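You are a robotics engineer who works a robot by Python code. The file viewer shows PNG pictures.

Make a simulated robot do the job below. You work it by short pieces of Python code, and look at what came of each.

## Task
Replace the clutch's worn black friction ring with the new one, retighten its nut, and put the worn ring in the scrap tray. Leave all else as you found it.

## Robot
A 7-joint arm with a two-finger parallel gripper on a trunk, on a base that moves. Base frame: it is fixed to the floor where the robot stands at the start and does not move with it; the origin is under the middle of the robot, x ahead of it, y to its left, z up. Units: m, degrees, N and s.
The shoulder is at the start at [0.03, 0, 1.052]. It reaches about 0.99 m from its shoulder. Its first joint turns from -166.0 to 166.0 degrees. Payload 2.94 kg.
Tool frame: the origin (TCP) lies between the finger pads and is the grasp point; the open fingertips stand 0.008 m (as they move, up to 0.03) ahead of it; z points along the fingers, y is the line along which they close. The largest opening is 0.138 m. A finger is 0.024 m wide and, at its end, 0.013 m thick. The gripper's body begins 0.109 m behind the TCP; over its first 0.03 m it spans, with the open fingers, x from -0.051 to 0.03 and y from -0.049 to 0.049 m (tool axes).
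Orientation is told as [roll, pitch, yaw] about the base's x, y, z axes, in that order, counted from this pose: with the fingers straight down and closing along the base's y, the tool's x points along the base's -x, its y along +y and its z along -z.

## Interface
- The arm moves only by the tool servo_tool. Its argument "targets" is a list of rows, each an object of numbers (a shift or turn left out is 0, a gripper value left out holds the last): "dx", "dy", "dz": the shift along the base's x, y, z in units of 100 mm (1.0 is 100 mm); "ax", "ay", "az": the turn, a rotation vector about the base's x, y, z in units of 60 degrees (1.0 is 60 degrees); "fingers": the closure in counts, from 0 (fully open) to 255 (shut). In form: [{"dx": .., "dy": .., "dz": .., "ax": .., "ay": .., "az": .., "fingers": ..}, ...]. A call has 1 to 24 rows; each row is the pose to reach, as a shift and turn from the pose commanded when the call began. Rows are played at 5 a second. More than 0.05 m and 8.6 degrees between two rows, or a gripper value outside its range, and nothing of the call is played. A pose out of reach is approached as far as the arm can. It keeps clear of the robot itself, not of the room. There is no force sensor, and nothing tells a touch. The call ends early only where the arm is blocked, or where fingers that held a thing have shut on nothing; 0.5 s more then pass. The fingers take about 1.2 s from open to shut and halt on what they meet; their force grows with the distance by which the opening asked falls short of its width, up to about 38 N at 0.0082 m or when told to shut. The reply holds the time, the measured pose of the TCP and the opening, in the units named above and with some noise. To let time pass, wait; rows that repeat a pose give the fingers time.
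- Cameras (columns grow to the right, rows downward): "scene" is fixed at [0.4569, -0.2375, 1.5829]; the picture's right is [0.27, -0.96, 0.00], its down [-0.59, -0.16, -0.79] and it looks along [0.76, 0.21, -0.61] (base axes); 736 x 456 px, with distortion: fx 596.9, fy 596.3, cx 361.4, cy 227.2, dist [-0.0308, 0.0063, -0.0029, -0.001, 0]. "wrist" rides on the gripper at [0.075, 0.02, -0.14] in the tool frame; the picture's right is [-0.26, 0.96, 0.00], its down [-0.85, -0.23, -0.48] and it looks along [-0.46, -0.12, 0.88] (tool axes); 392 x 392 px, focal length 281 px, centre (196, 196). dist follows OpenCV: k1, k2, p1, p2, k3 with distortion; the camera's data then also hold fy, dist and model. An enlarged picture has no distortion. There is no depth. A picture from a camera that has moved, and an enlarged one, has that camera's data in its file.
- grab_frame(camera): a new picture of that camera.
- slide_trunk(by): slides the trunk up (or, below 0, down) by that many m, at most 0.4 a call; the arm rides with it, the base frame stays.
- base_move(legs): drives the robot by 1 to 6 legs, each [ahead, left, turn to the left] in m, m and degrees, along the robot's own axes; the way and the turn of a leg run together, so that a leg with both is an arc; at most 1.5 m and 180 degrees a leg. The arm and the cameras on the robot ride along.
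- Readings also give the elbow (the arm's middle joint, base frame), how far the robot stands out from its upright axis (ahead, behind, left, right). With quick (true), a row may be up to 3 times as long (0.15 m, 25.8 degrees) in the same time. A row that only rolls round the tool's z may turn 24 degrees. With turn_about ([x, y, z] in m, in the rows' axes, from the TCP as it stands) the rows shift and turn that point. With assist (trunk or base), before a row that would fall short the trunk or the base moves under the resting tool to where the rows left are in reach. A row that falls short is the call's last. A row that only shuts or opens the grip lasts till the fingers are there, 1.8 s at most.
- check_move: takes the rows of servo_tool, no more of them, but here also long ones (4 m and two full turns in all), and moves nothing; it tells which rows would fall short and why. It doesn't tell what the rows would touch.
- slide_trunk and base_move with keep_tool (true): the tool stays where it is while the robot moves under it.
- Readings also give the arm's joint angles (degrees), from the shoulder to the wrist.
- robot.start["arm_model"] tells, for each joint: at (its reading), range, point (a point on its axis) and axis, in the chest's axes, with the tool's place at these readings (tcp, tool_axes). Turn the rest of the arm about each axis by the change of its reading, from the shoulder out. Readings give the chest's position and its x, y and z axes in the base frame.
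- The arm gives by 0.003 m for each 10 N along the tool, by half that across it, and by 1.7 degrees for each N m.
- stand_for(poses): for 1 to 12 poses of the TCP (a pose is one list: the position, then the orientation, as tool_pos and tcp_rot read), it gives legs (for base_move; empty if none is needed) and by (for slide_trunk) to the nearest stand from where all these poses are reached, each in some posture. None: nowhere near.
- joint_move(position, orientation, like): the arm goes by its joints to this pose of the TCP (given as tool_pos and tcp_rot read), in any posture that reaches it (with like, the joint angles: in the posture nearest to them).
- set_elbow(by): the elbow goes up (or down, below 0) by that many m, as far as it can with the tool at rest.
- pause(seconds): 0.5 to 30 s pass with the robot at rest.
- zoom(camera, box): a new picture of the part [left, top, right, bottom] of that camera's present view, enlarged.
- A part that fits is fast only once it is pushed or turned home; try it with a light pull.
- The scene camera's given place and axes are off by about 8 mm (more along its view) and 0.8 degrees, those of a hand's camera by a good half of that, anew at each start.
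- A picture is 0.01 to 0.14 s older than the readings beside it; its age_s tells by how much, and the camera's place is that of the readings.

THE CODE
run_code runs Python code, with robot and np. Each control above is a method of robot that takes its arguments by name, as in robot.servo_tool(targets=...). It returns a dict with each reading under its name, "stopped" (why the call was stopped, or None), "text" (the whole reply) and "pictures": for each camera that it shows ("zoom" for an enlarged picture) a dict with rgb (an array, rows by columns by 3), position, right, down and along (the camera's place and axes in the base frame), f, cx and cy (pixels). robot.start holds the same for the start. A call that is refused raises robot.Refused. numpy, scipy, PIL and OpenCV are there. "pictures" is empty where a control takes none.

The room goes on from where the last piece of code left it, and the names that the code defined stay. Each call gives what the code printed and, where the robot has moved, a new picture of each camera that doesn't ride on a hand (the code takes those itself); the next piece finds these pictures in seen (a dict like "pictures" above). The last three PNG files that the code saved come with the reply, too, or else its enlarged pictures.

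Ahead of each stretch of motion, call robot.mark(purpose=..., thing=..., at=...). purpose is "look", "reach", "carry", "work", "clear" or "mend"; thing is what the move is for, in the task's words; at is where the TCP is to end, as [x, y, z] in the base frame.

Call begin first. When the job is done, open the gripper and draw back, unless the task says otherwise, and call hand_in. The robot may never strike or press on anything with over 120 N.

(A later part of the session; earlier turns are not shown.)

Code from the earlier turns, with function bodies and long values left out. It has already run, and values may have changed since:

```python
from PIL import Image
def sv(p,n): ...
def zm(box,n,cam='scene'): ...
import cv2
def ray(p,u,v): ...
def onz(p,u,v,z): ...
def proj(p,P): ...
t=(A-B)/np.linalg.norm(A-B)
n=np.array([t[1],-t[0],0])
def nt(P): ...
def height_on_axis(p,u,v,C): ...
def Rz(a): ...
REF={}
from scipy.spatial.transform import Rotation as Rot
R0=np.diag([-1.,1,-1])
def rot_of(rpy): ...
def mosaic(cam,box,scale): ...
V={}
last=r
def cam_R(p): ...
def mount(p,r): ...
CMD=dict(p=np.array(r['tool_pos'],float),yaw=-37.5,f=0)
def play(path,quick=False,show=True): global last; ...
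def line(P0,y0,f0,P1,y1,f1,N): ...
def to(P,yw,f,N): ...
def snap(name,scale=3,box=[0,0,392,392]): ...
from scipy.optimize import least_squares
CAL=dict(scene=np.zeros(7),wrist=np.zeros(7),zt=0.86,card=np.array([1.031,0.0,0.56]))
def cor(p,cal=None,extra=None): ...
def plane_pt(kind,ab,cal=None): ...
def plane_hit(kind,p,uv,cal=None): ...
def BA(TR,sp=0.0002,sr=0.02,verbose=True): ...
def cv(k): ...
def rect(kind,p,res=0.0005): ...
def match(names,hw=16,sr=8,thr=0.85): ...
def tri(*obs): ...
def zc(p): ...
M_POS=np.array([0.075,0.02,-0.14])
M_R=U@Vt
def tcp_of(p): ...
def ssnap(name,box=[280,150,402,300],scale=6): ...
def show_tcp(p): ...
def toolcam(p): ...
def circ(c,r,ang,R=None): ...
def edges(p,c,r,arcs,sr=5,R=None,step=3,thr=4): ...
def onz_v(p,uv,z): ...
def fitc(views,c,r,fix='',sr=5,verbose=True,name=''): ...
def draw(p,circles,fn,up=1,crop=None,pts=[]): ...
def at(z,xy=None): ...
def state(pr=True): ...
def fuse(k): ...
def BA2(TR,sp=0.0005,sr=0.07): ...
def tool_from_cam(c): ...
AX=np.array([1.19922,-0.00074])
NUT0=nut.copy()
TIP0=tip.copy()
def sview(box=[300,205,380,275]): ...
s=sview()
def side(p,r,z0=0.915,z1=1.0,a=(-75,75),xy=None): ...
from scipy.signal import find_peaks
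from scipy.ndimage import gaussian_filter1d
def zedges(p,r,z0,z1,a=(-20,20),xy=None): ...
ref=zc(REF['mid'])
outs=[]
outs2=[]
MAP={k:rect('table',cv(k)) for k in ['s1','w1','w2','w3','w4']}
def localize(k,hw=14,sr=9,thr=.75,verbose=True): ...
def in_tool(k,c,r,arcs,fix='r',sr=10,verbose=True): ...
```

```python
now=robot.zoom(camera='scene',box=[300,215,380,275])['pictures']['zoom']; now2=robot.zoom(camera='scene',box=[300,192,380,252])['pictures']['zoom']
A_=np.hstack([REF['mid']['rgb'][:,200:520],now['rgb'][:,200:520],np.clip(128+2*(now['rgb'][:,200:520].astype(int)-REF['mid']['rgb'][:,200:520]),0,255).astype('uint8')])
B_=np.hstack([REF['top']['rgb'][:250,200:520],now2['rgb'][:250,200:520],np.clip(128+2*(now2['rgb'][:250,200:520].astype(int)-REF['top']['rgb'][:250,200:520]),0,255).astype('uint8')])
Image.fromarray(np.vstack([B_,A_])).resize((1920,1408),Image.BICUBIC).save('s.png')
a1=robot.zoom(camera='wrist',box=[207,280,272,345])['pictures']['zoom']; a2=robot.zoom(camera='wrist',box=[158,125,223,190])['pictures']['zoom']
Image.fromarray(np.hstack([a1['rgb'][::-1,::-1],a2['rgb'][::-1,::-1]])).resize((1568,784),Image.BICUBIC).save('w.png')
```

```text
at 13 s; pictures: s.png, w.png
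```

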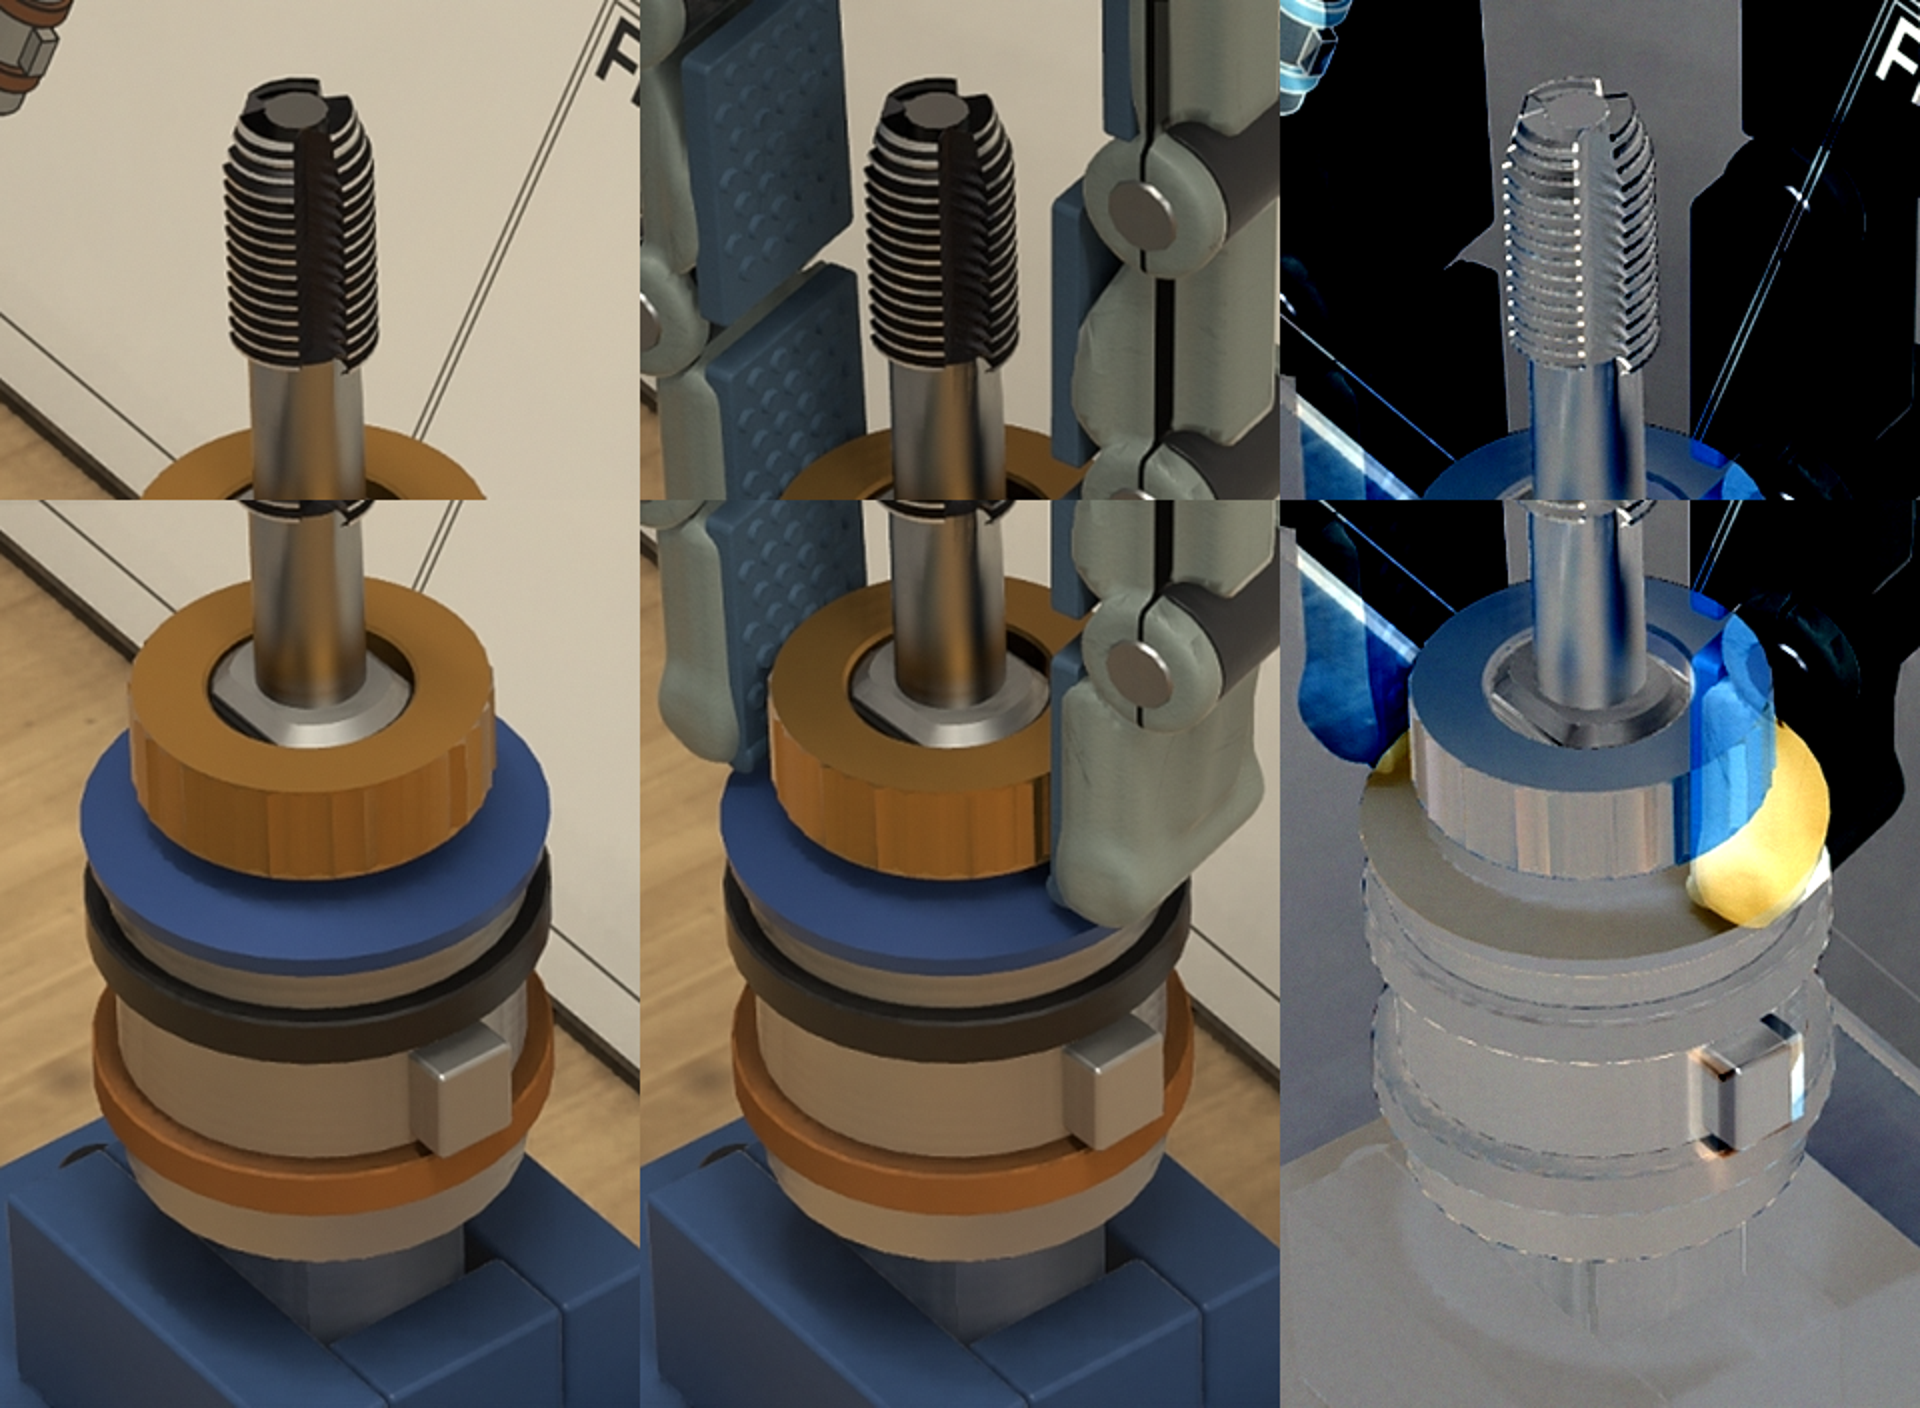

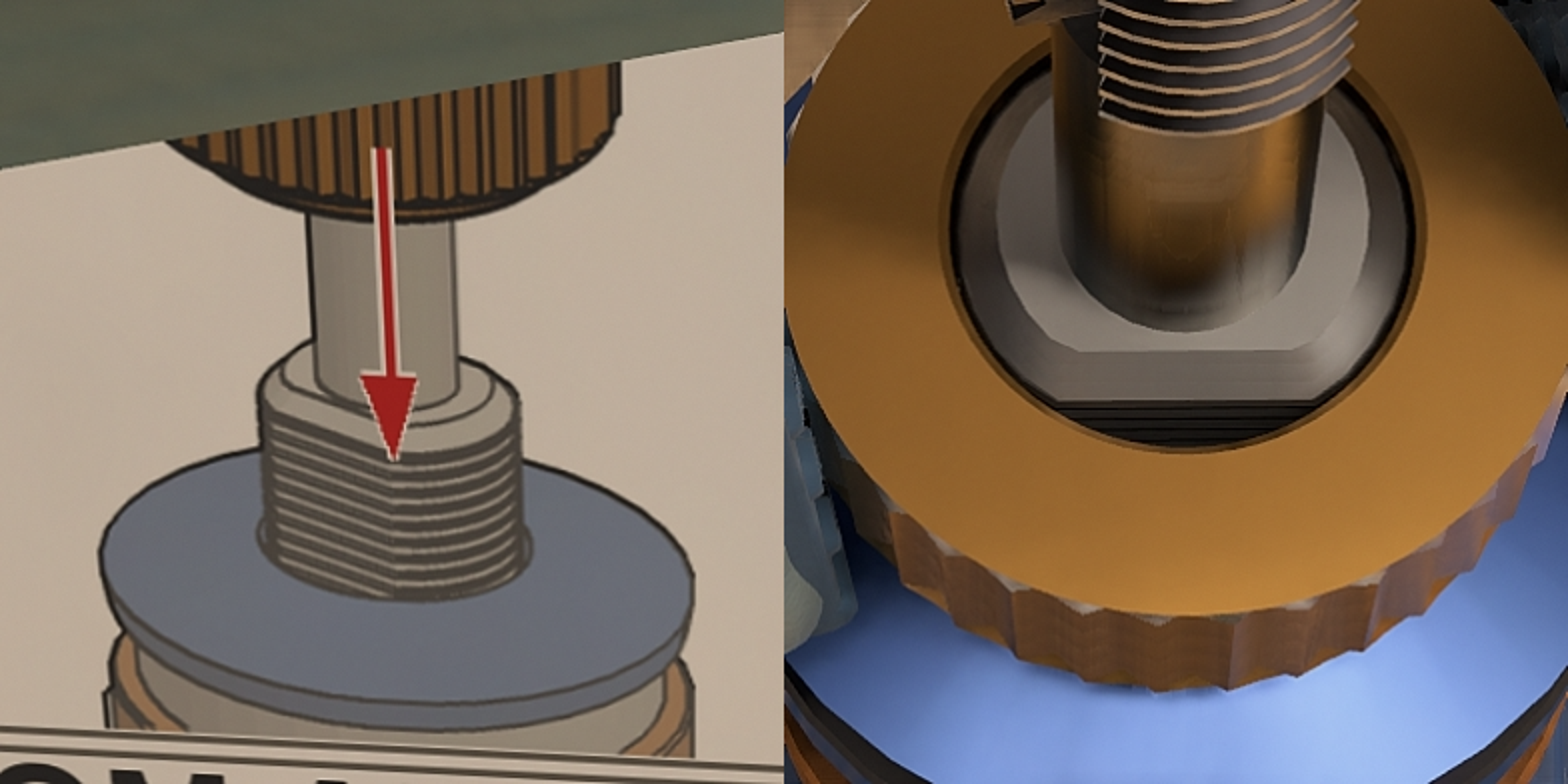

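```python
robot.mark(purpose='work',thing="clutch's nut",at=[1.199,-0.001,0.997])
r=play(to(at(0.9968),158,215,8))
s=sview(); print(zedges(s,.0196,.962,.99)); print('   ',zedges(s,.0259,.92,.964,(-30,0))); draw(s,[NUT0],'s.png',2)
snap('w7f'); localize('w7f'); sv(snap('w7',4,[100,70,296,266]),'w.png'); in_tool('w7',[0,0,-.016],NUT0[3],[(-135,135)])
```

```text
t 15.5 pos [1.1992, 0.0002, 0.9956] err mm [-0.9  0.  -1.6] rot [-0.1, -0.2, 158.3] cmdyaw 158.0 f 215.0 w 0.0389 j [22.3, 22.4, 41.0, 96.9, -15.7, 66.9, -172.9] chest z 1.0522
[(989.6, 1.1), (988.5, 6.3), (987.8, 1.9), (986.7, 3.5), (986.0, 13.5), (980.1, 1.0), (968.5, 4.8), (967.9, 20.5), (964.8, 3.1)]
    [(961.6, 3.8), (959.2, 10.0), (954.7, 15.3), (953.9, 1.7), (952.7, 6.3), (952.0, 3.4), (947.4, 1.8), (946.7, 20.2), (946.0, 1.9), (933.3, 11.7), (931.9, 2.3), (930.7, 9.6), (929.9, 6.6), (924.7, 8.8)]
w7f n 1035 med px 0.49 tcp [1199.02   -0.39  994.62] -cmd [-1.1  -0.55 -2.58] tips-axis [-0.32  0.33] [  0.12  -0.22 158.34]
w7 [ -1.19  -0.1  -16.02  19.61] n 86 med 0.033
at 15 s; pictures: scene, s.png, w.png
```

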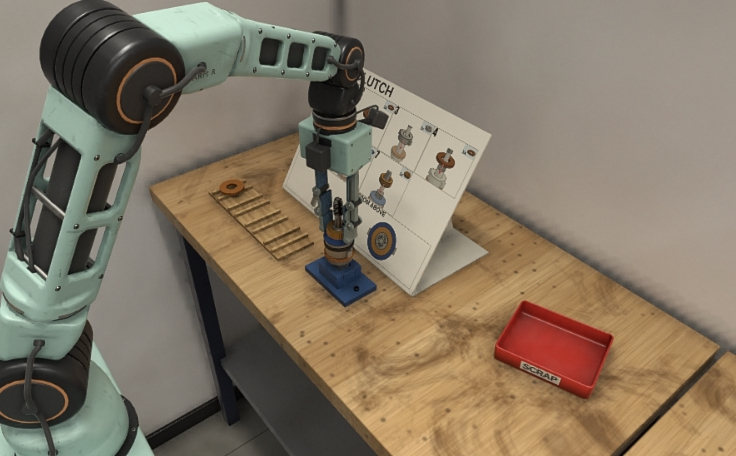

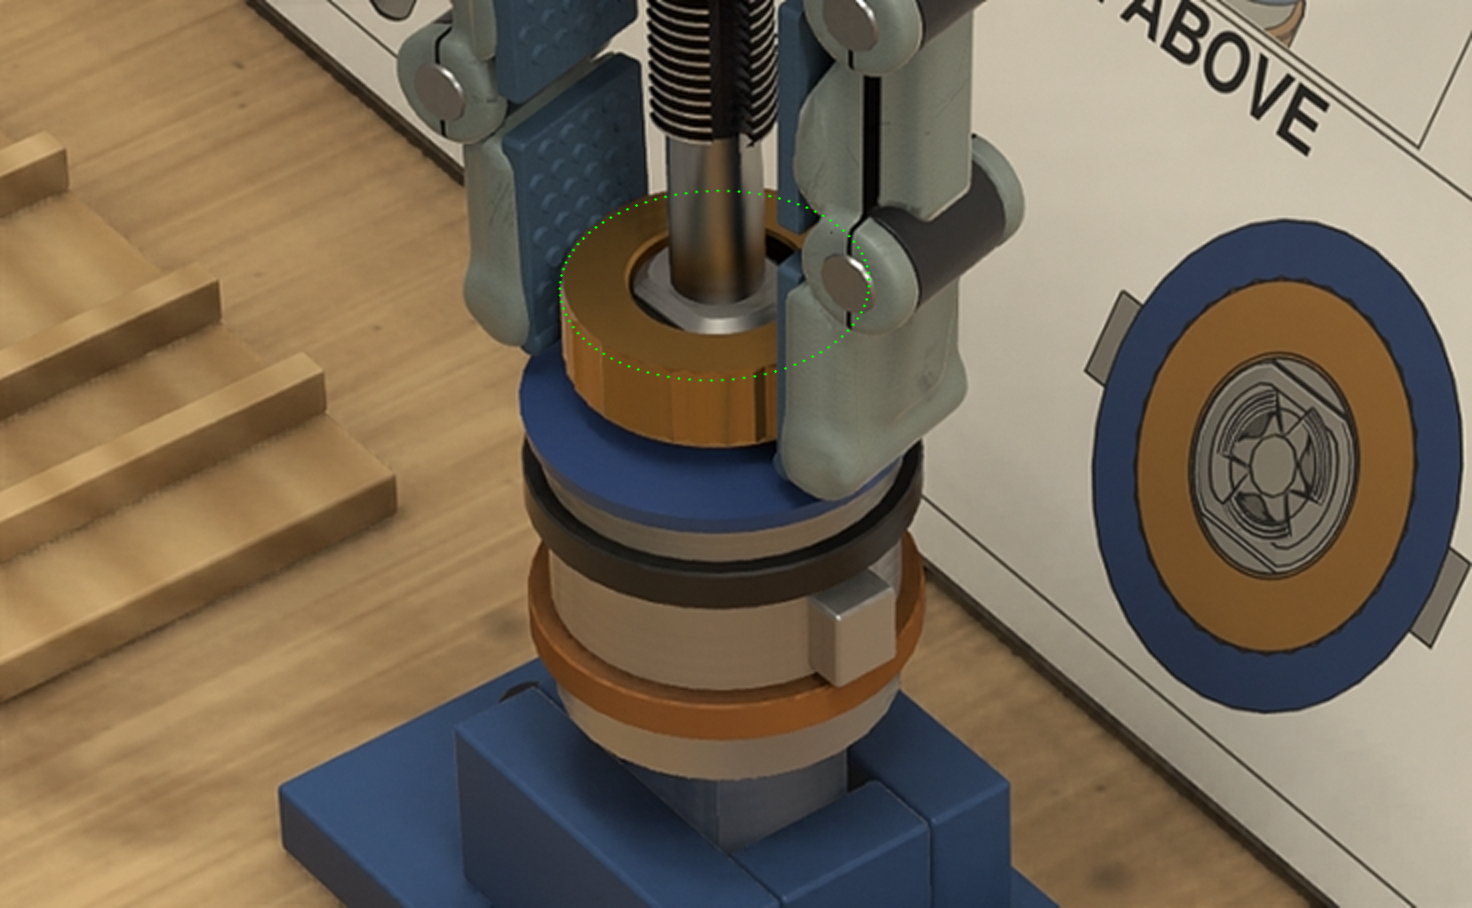

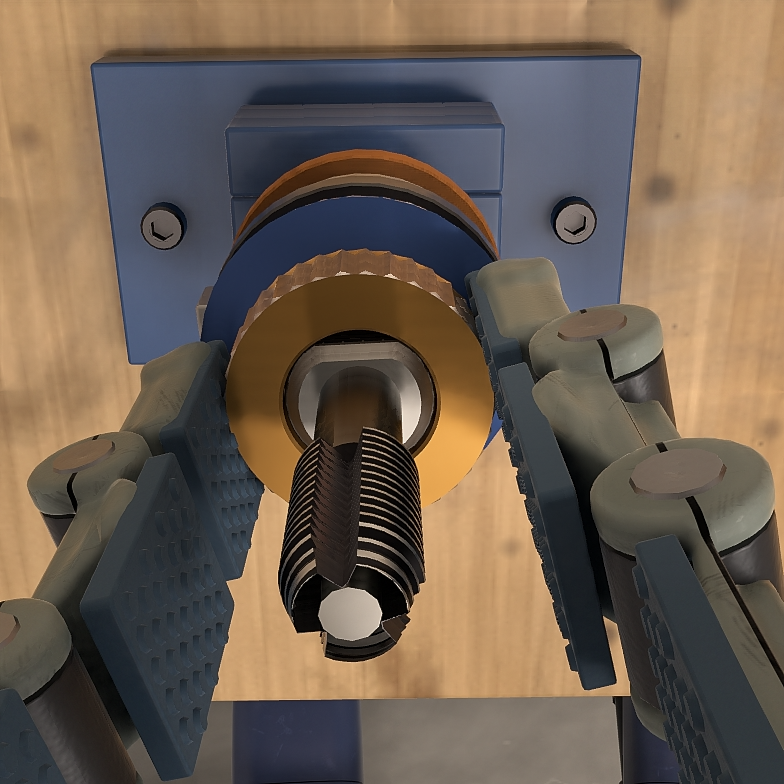

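```python
robot.mark(purpose='work',thing="clutch's nut",at=[1.199,-0.001,1.001])
r=play(to(at(1.0028)+[0,-.0003,0],158,215,2))
s=sview(); print(zedges(s,.0196,.962,.995)); print('   ',zedges(s,.0259,.92,.97,(-30,0))); draw(s,[NUT0],'s.png',2)
```

```text
t 16.3 pos [1.1999, -0.0005, 0.9998] err mm [-0.2 -0.4 -3.4] rot [-0.1, -0.2, 158.2] cmdyaw 158.0 f 215.0 w 0.0389 j [22.3, 22.1, 41.1, 96.3, -15.5, 67.6, -173.0] chest z 1.0522
[(993.9, 6.7), (991.6, 13.9), (985.7, 1.3), (973.6, 14.6), (969.7, 2.4), (962.2, 1.4)]
    [(967.4, 2.8), (965.0, 7.4), (960.4, 10.8), (958.5, 5.1), (957.6, 3.5), (952.5, 17.6), (938.8, 8.3), (938.0, 2.6), (936.3, 7.2), (935.6, 5.1), (930.2, 7.5), (923.4, 9.8)]
at 16 s; pictures: scene, s.png
```

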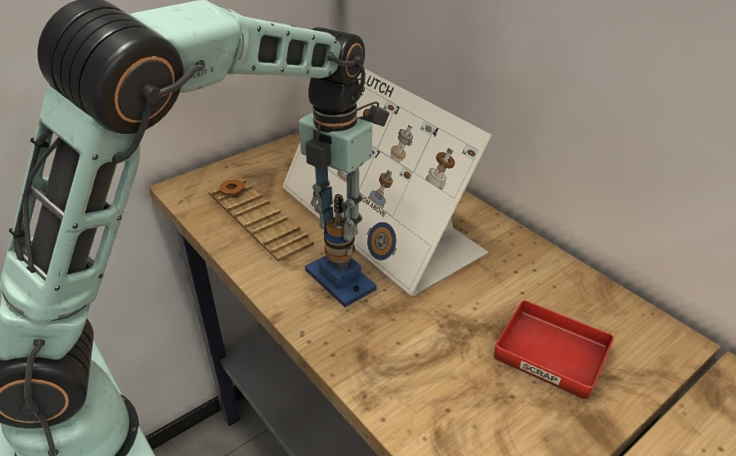

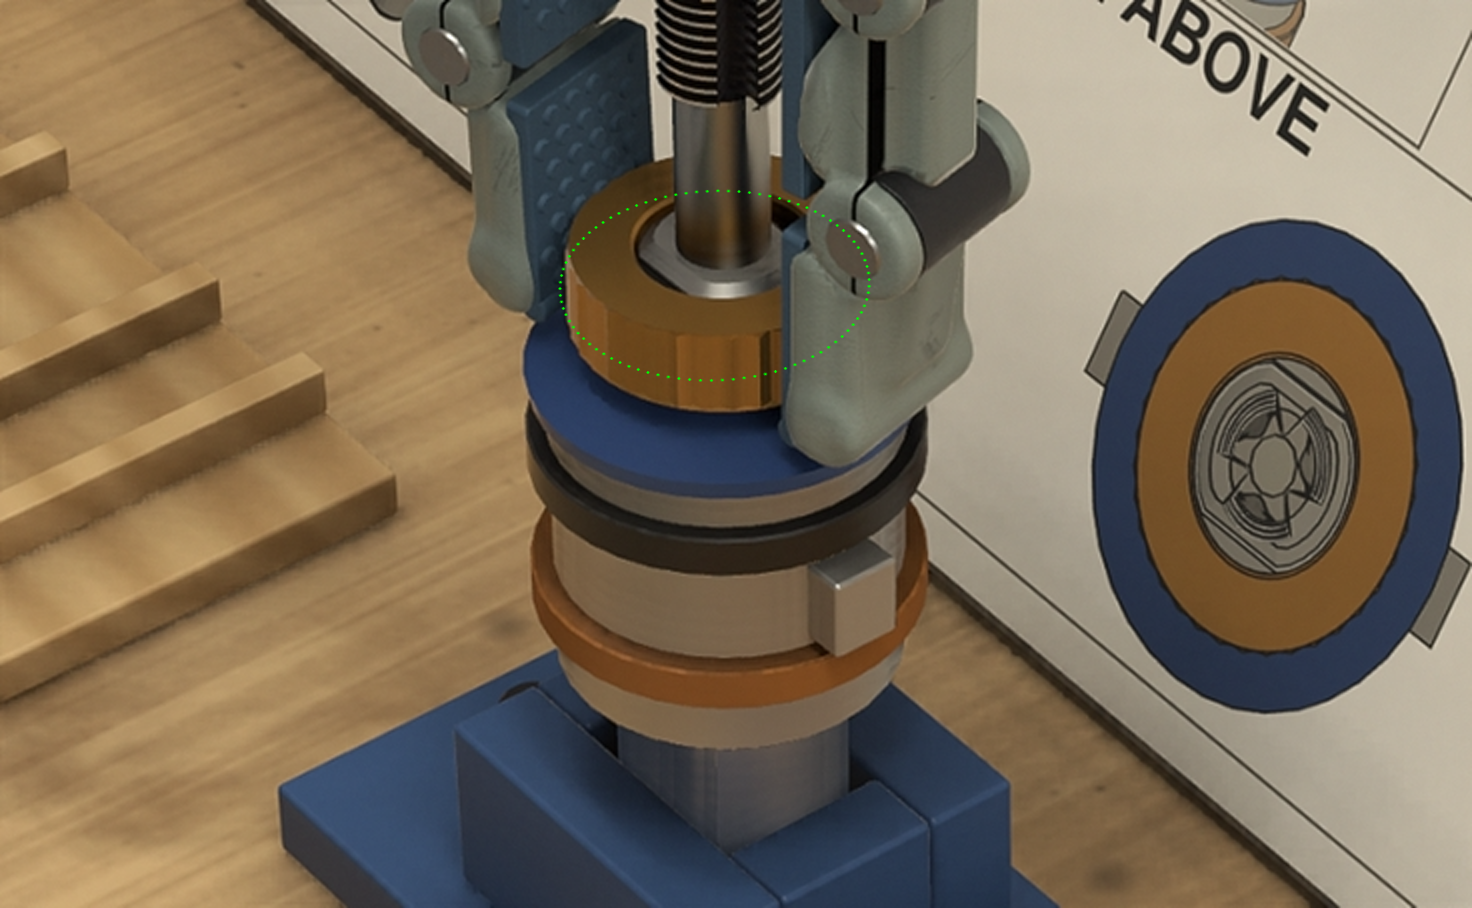

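```python
def meas(fn='s.png'):
    s=sview(); print('nut',zedges(s,.0196,.962,.999)); print('stack',zedges(s,.0259,.92,.966,(-30,0))); draw(s,[NUT0],fn,2,[180,0,560,454]); return s
OFF=np.array([-0.0005,-0.0006,-0.0005])
robot.mark(purpose='work',thing="clutch's nut",at=[1.199,-0.001,0.996])
P=at(0.9952)
r=play([(at(0.998),158,215),(P,158,215),(P,158,158)]+line(P,158,158,P,-198,158,15)+[(P,-198,215)])
meas('s0.png')
r=play(to(at(0.9967),158,215,15))
s=meas()
```

```text
t 21.2 pos [1.2002, 0.0001, 0.9966] err mm [0.5 0.2 0.9] rot [-0.1, 0.3, 161.7] cmdyaw -198 f 215 w 0.0396 j [-24.7, 18.6, -18.4, 97.0, 6.6, 65.2, 165.2] chest z 1.0522
nut [(990.3, 4.5), (987.8, 7.7), (987.0, 1.6), (985.3, 15.2), (979.3, 1.7), (967.8, 6.0), (967.1, 21.0), (964.0, 2.6)]
stack [(960.6, 5.2), (958.3, 10.7), (953.9, 16.4), (953.1, 1.8), (951.8, 6.1), (951.1, 3.3), (946.6, 2.7), (945.9, 21.9), (945.2, 2.6), (932.6, 12.5), (931.8, 2.4), (930.0, 9.6), (929.2, 7.4), (924.0, 10.0)]
t 24.7 pos [1.1998, 0.0001, 0.9975] err mm [0.1 0.2 0.3] rot [-0.1, -0.1, 158.1] cmdyaw 158.0 f 215.0 w 0.0396 j [22.8, 22.5, 41.8, 96.6, -16.0, 67.1, -172.5] chest z 1.0522
nut [(990.3, 4.7), (988.9, 1.2), (987.7, 5.9), (986.8, 13.0), (980.7, 1.1), (969.3, 7.0), (968.7, 24.2), (964.7, 2.5)]
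stack [(960.7, 4.3), (958.4, 10.6), (954.0, 15.5), (953.1, 1.5), (951.9, 5.4), (951.2, 2.4), (946.7, 2.4), (946.0, 21.6), (945.3, 2.7), (932.7, 11.9), (931.8, 2.3), (930.0, 10.0), (929.3, 7.5), (924.0, 9.6)]
at 25 s; pictures: scene, s0.png, s.png
```

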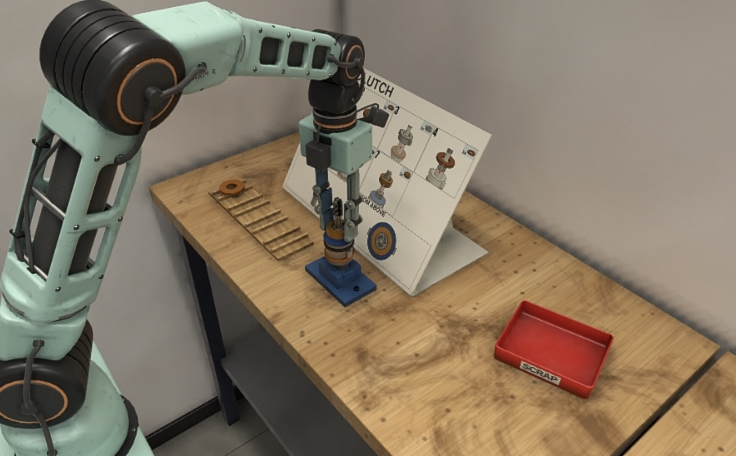

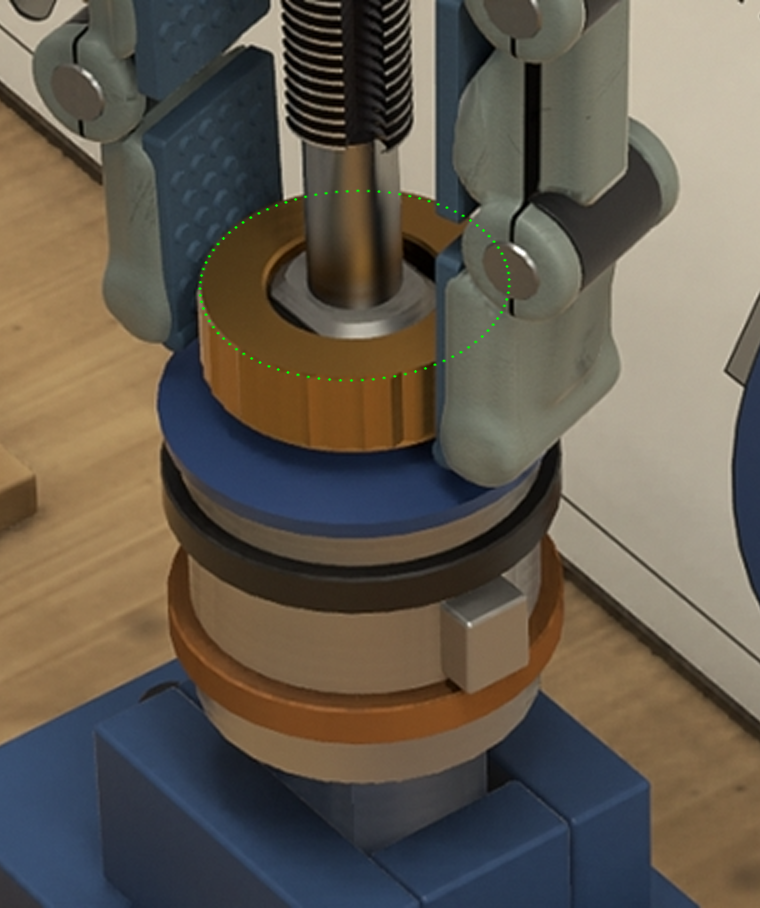

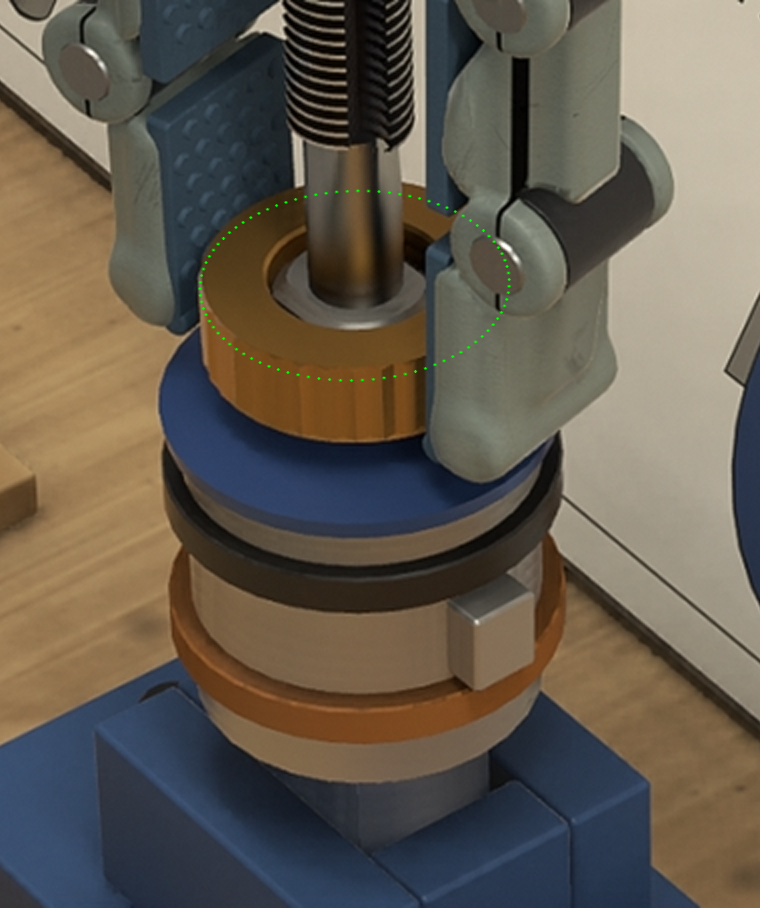

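```python
def nutz(exp):
    s=sview(); nb=max(zedges(s,.0196,exp-.0035,exp+.0035),key=lambda e:e[1])[0]; bb=max(zedges(s,.0259,.9215,.928,(-30,0)),key=lambda e:e[1])[0]-924.0
    return round(nb-bb,1),round(bb,1),s
NB=968.7; strokes=2
def unscrew():
    global NB,strokes
    P0=CMD['p'].copy(); z=NB/1000+0.0275; P=at(z)
    r=play([(P0,158,158)]+line(P0,158,158,P,-198,158,15)+[(P,-198,215)],show=False)
    a_,b_,s=nutz(NB/1000)
    if r['stopped'] or abs(a_-NB)>0.4: print('changed on release',NB,a_,b_); NB=a_; return False
    r=play(to(at(z+.0025),158,215,15)); strokes+=1
    c_,d_,s=nutz(NB/1000+.002); print(strokes,'before',a_,b_,'after',c_,d_); NB=c_
    return not r['stopped'] and abs(c_-a_-1.5)<0.35
for i in range(4):
    if not unscrew(): break
s=meas()
```

```text
t 32.7 pos [1.2003, -0.0006, 0.997] err mm [ 0.6 -0.5 -2.2] rot [-0.1, -0.4, 158.1] cmdyaw 158.0 f 215.0 w 0.0396 j [22.4, 22.3, 41.2, 96.5, -15.6, 67.3, -172.9] chest z 1.0523
3 before 968.6 0.1 after 970.1 0.3
t 40.8 pos [1.2003, -0.0005, 0.9995] err mm [ 0.6 -0.4 -1.1] rot [0.0, 0.1, 158.0] cmdyaw 158.0 f 215.0 w 0.04 j [22.8, 22.1, 41.6, 96.5, -15.7, 67.2, -172.6] chest z 1.0523
4 before 970.1 0.2 after 971.6 0.2
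t 48.8 pos [1.2005, -0.0001, 1.0023] err mm [0.8 0.  0.2] rot [0.1, -0.1, 158.2] cmdyaw 158.0 f 215.0 w 0.0397 j [22.5, 22.1, 41.6, 96.1, -15.7, 67.9, -172.9] chest z 1.0519
5 before 971.6 0.2 after 974.2 0.2
nut [(992.7, 15.0), (986.6, 1.2), (974.4, 18.8), (973.7, 7.6), (972.8, 4.8), (972.1, 3.5), (971.3, 4.1), (970.6, 3.1), (966.8, 1.4)]
stack [(960.9, 4.0), (958.5, 9.9), (954.1, 16.5), (953.3, 1.9), (952.0, 6.2), (951.3, 3.4), (946.8, 2.5), (946.1, 21.6), (945.4, 2.6), (932.8, 12.6), (931.5, 2.6), (930.2, 11.1), (929.4, 8.6), (924.2, 9.4)]
at 49 s; pictures: scene, s.png
```

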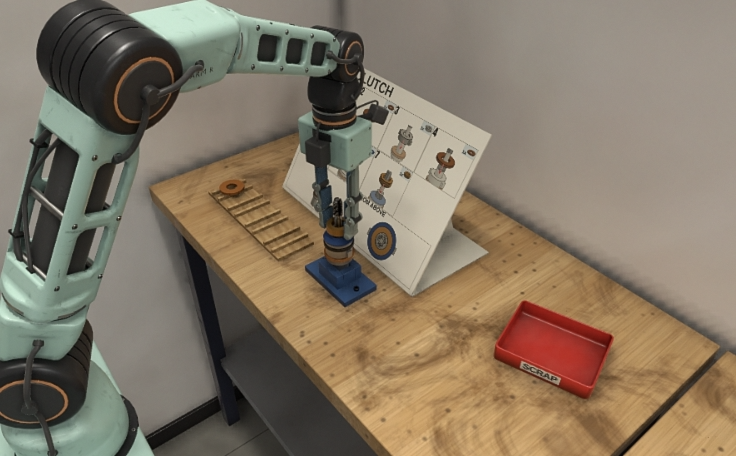

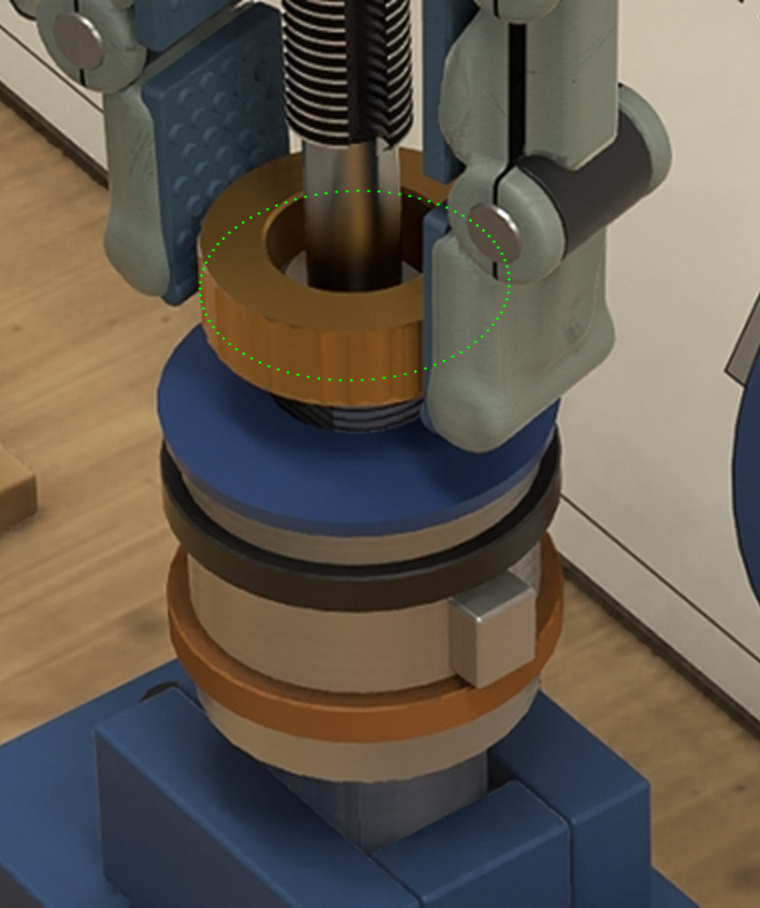

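```python
V['srack']=mosaic('scene',[200,170,322,270],6); sr_=cv('srack')
Image.fromarray(V['srack']['rgb']).resize((1464,1200),Image.BICUBIC).save('s.png')
def topview(p,z,n0,n1,t0,t1,res=.0002):
    A_,B_=np.meshgrid(np.arange(n1,n0,-res),np.arange(t1,t0,-res),indexing='ij'); uv=proj(p,A_[...,None]*n+B_[...,None]*t+[0,0,z]).astype(np.float32)
    return cv2.remap(p['rgb'],uv[...,0],uv[...,1],cv2.INTER_CUBIC)
Image.fromarray(np.hstack([V['w3']['rgb'][130:430,0:320],V['w6f']['rgb'][175:475,876:1176]])).resize((1860,900),Image.BICUBIC).save('w.png')
```

```text
at 49 s; pictures: s.png, w.png
```

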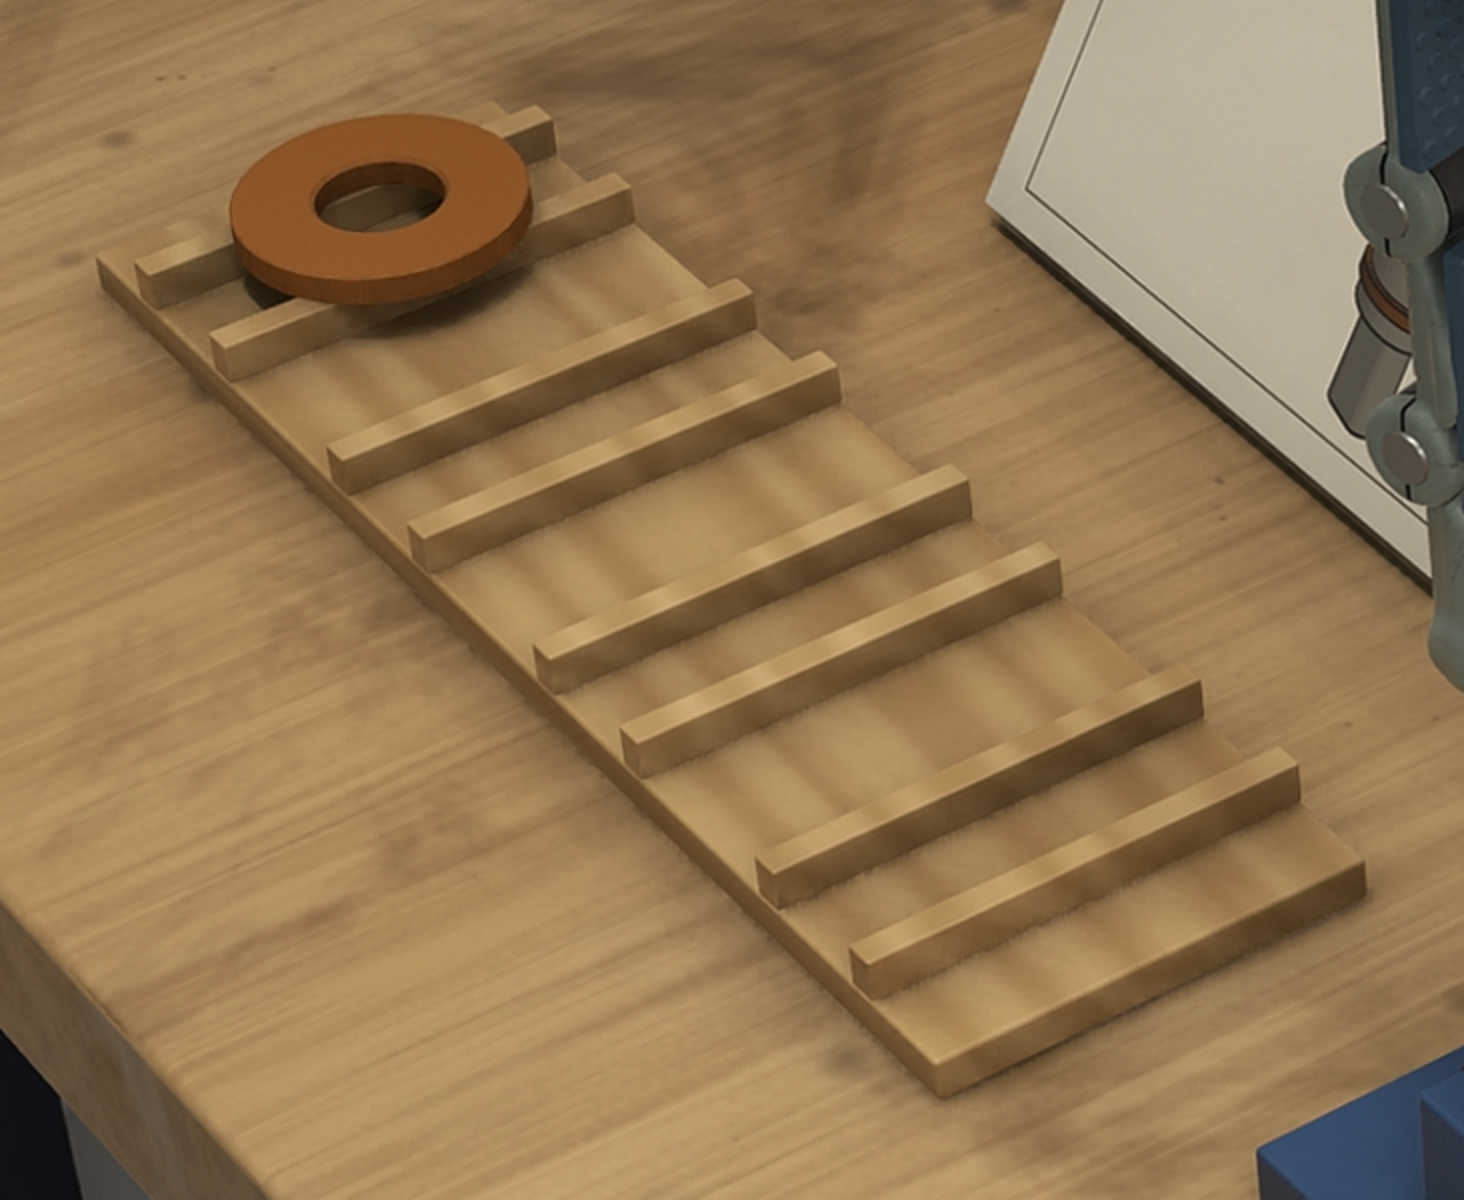

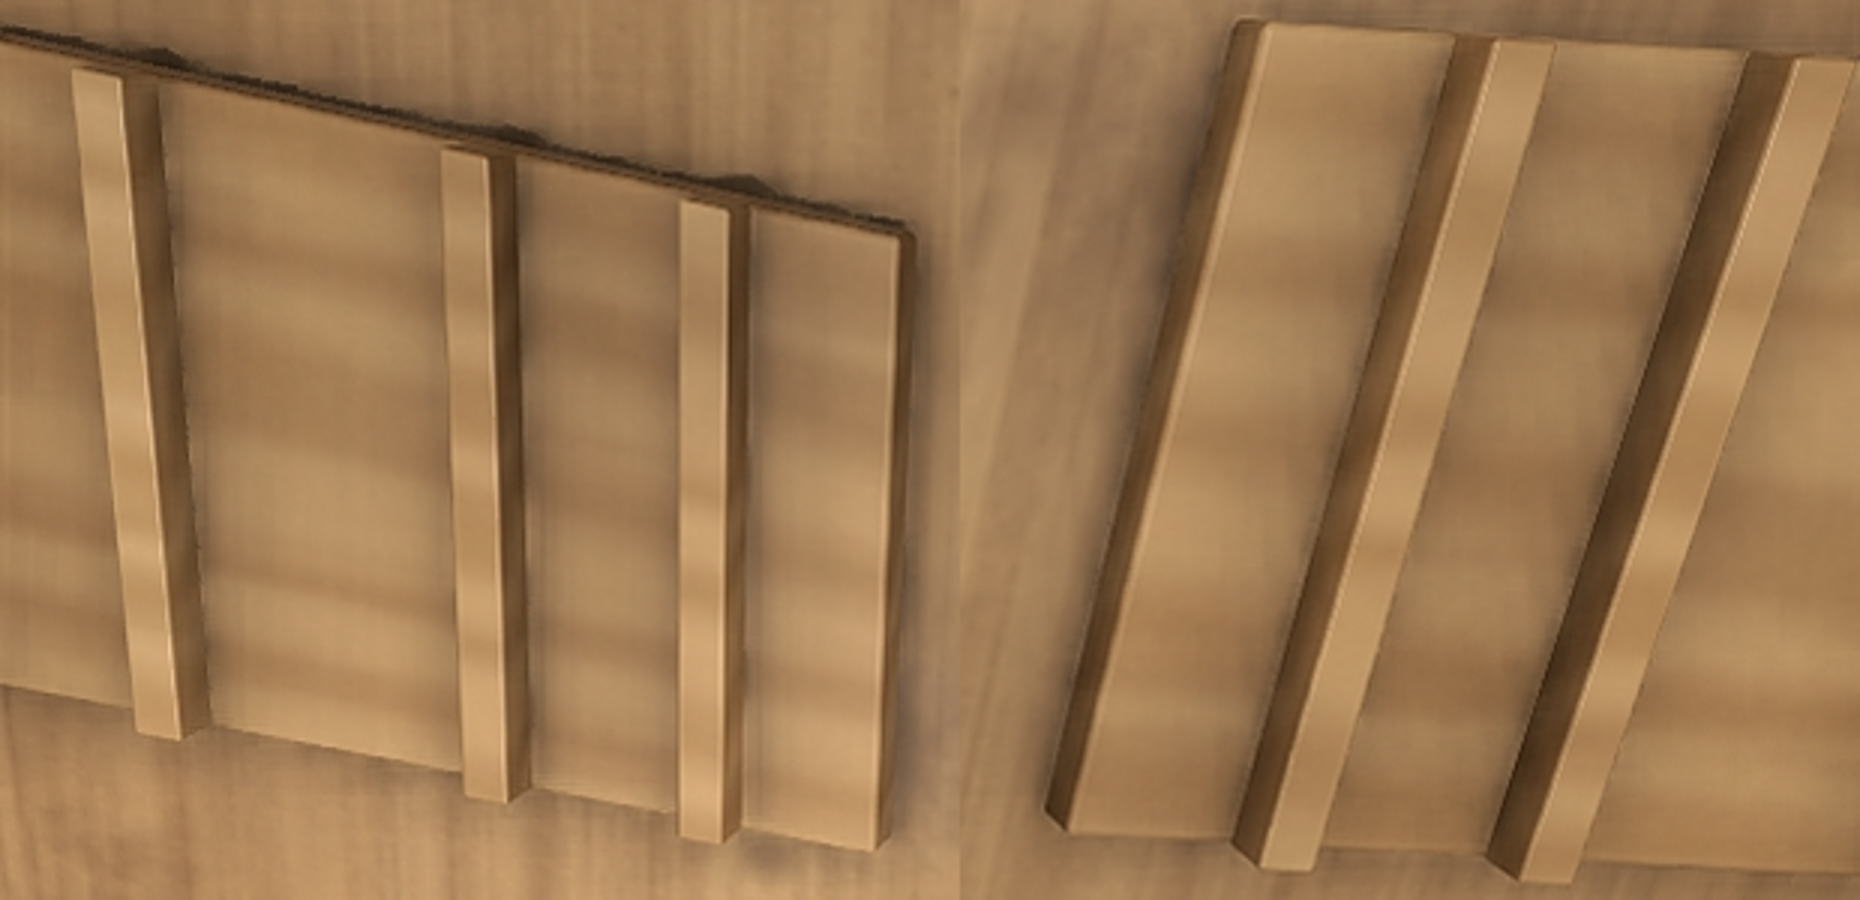

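```python
fs=lambda u,v:((u+.5)/2-.5,(v+.5)/2-.5); f3=lambda u,v:((u+.5)/3-.5,(v+.5)/3-.5+130); f6=lambda u,v:((u-960+.5)/3-.5+876,(v+.5)/3-.5+175)
for a_,b_,c_ in [((868,964),(722,843),(1496,41)),((1298,766),(728,208),(1262,868)),((774,874),(507,802),(1796,59)),((1201,682),(488,156),(1521,880))]:
    X,e=tri((sr_,fs(*a_)),(cv('w3'),f3(*b_)),(cv('w6f'),f6(*c_))); print(nt(X),e)
ZR=0.8755
rails=[((850,948),(1298,766)),((755,858),(1201,682)),((621,729),(1060,558)),((534,646),(969,480)),((408,525),(837,366)),((328,448),(753,293)),((211,335),(632,187)),((135,262),(553,119))]
RC=[(onz(sr_,*fs(*a_),ZR)+onz(sr_,*fs(*b_),ZR))/2 for a_,b_ in rails]; print([nt(x) for x in RC])
SL=[(RC[2*i]+RC[2*i+1])/2 for i in range(4)]; print([nt(x) for x in SL]); d=SL[3]-SL[0]; print('yaw',np.degrees(np.arctan2(d[1],d[0]))+90)
new=fitc([(sr_,[(-180,180)])],onz(sr_,*fs(381,197),ZR+.006),.026,fix='z',name='new ring'); print(nt(new[:3]))
print(zedges(sr_,.026,.868,.89,xy=new[:2]))
nh=fitc([(sr_,[(-180,180)])],new[:3],.0115,fix='z',name='hole')
sv(snap('w8',4,[100,70,296,266]),'w.png'); in_tool('w8',[-.001,0,-.016],NUT0[3],[(-135,135)])
```

```text
[0.901  0.8445 0.8752] [0.07, 0.1, 0.16]
[0.9805 0.8455 0.8745] [0.21, 0.17, 0.32]
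[0.9008 0.8725 0.8751] [0.21, 0.12, 0.09]
[0.9803 0.8735 0.8744] [0.36, 0.13, 0.3]
[array([0.9402, 0.8466, 0.8755]), array([0.94  , 0.8744, 0.8755]), array([0.9399, 0.9163, 0.8755]), array([0.9396, 0.9441, 0.8755]), array([0.9393, 0.9861, 0.8755]), array([0.9391, 1.0139, 0.8755]), array([0.939 , 1.0558, 0.8755]), array([0.9388, 1.0838, 0.8755])]
[array([0.9401, 0.8605, 0.8755]), array([0.9397, 0.9302, 0.8755]), array([0.9392, 1.    , 0.8755]), array([0.9389, 1.0698, 0.8755])]
yaw 143.59229817508378
new ring [1392.54  295.85  881.5    25.9 ] n 118 med 0.116
[0.9388 1.0702 0.8815]
[(881.5, 10.8), (876.4, 3.9), (869.0, 5.7)]
hole [1392.03  295.58  881.5    11.21] n 121 med 0.132
w8 [  0.14  -0.09 -16.66  19.61] n 88 med 0.031
at 49 s; pictures: w.png
```

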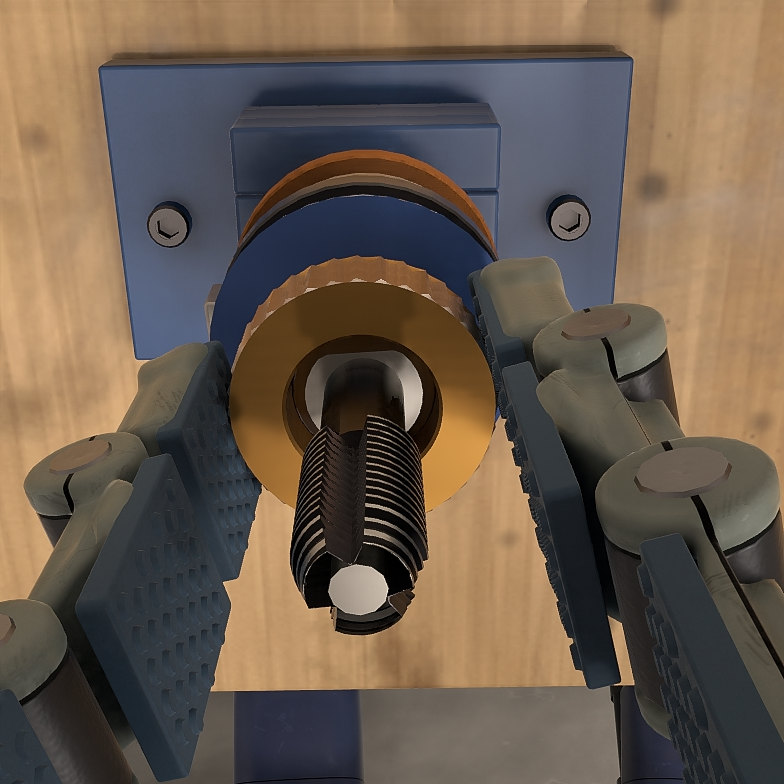

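```python
ZR=0.8748
RC=[(onz(sr_,*fs(*a_),ZR)+onz(sr_,*fs(*b_),ZR))/2 for a_,b_ in rails]; SL=[((RC[2*i]+RC[2*i+1])/2)[:2] for i in range(4)]
YR=143.6
def route(pts,yaw1,f1,step=0.035,rad=0.03,yr=(0.15,0.85),fr=(0.15,0.85),ease=(1,1)):
    """smooth path from the present command through the corner points"""
    P=[CMD['p'].copy()]+[np.asarray(p,float) for p in pts]; D=[P[0]]
    for i in range(1,len(P)-1):
        a_,b_=P[i-1]-P[i],P[i+1]-P[i]; ra=min(rad,np.linalg.norm(a_)*(.9 if i==1 else .5)); rb=min(rad,np.linalg.norm(b_)*(.9 if i==len(P)-2 else .5))
        A_=P[i]+a_/np.linalg.norm(a_)*ra; B_=P[i]+b_/np.linalg.norm(b_)*rb
        D+=[(1-s)**2*A_+2*s*(1-s)*P[i]+s*s*B_ for s in np.linspace(0,1,12)]
    D=np.array(D+[P[-1]]); L=np.r_[0,np.cumsum(np.linalg.norm(np.diff(D,axis=0),axis=1))]
    ss=np.linspace(0,L[-1],400); v=np.full_like(ss,step)
    if ease[0]: v=np.minimum(v,np.sqrt(.006**2+2*.011*ss))
    if ease[1]: v=np.minimum(v,np.sqrt(.003**2+2*.008*(L[-1]-ss)))
    dy=abs(yaw1-CMD['yaw'])
    if dy>1: v=np.minimum(v,8.0/dy*(yr[1]-yr[0])*L[-1])
    T=np.r_[0,np.cumsum(np.diff(ss)*2/(v[1:]+v[:-1]))]; N=int(np.ceil(T[-1])); S=np.interp(np.arange(1,N+1)/N*T[-1],T,ss)
    g=lambda s,r_:float(np.clip((s/L[-1]-r_[0])/(r_[1]-r_[0]),0,1))
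    return [(np.array([np.interp(s,L,D[:,j]) for j in range(3)]),CMD['yaw']+(yaw1-CMD['yaw'])*g(s,yr),CMD['f']+(f1-CMD['f'])*g(s,fr)) for s in S]
def rows_of(path): return [dict(zip(('dx','dy','dz'),map(float,(P-CMD['p'])*10)),az=float((y-CMD['yaw'])/60),fingers=float(f)) for P,y,f in path]
robot.mark(purpose='carry',thing="clutch's nut",at=[*SL[2].round(3),0.903])
r=play(to(CMD['p']+[0,0,.013],158,215,2))
c_,d_,s=nutz(.9872); print(c_,d_)
if abs(d_)<0.6 and abs(c_-987.2)<1.5:
    path=route([at(1.105),at(0.99,SL[2]),at(0.9065,SL[2])],YR,215,yr=(.25,.8)); print(len(path)); ck=robot.check_move(targets=rows_of(path)); print(ck['text'])
    print([nt(p[0]) for p in path])
s=meas()
```

```text
t 49.6 pos [1.201, 0.0001, 1.0148] err mm [ 1.3  0.2 -0.3] rot [0.2, 0.0, 158.1] cmdyaw 158.0 f 215.0 w 0.0397 j [24.1, 21.8, 43.6, 94.9, -16.0, 69.7, -172.4] chest z 1.0524
984.6 0.2
nut [(987.6, 5.3), (984.8, 9.2), (984.1, 8.9), (983.2, 7.2), (982.5, 8.0), (981.7, 6.7), (981.0, 6.9), (980.2, 6.2), (979.5, 7.7), (978.7, 6.1), (978.0, 7.3), (977.3, 6.3), (976.5, 5.7), (975.7, 5.5), (975.1, 6.9), (974.3, 5.6), (973.6, 6.6), (972.7, 5.0), (972.0, 5.0), (971.2, 5.0), (970.5, 6.0)]
stack [(960.8, 4.6), (958.5, 10.3), (954.1, 16.5), (953.3, 1.9), (952.0, 6.4), (951.3, 3.4), (946.8, 2.4), (946.1, 21.3), (945.4, 2.6), (932.8, 12.9), (931.5, 2.7), (930.1, 10.7), (929.4, 8.2), (924.2, 9.3)]
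at 50 s; pictures: scene, s.png
```

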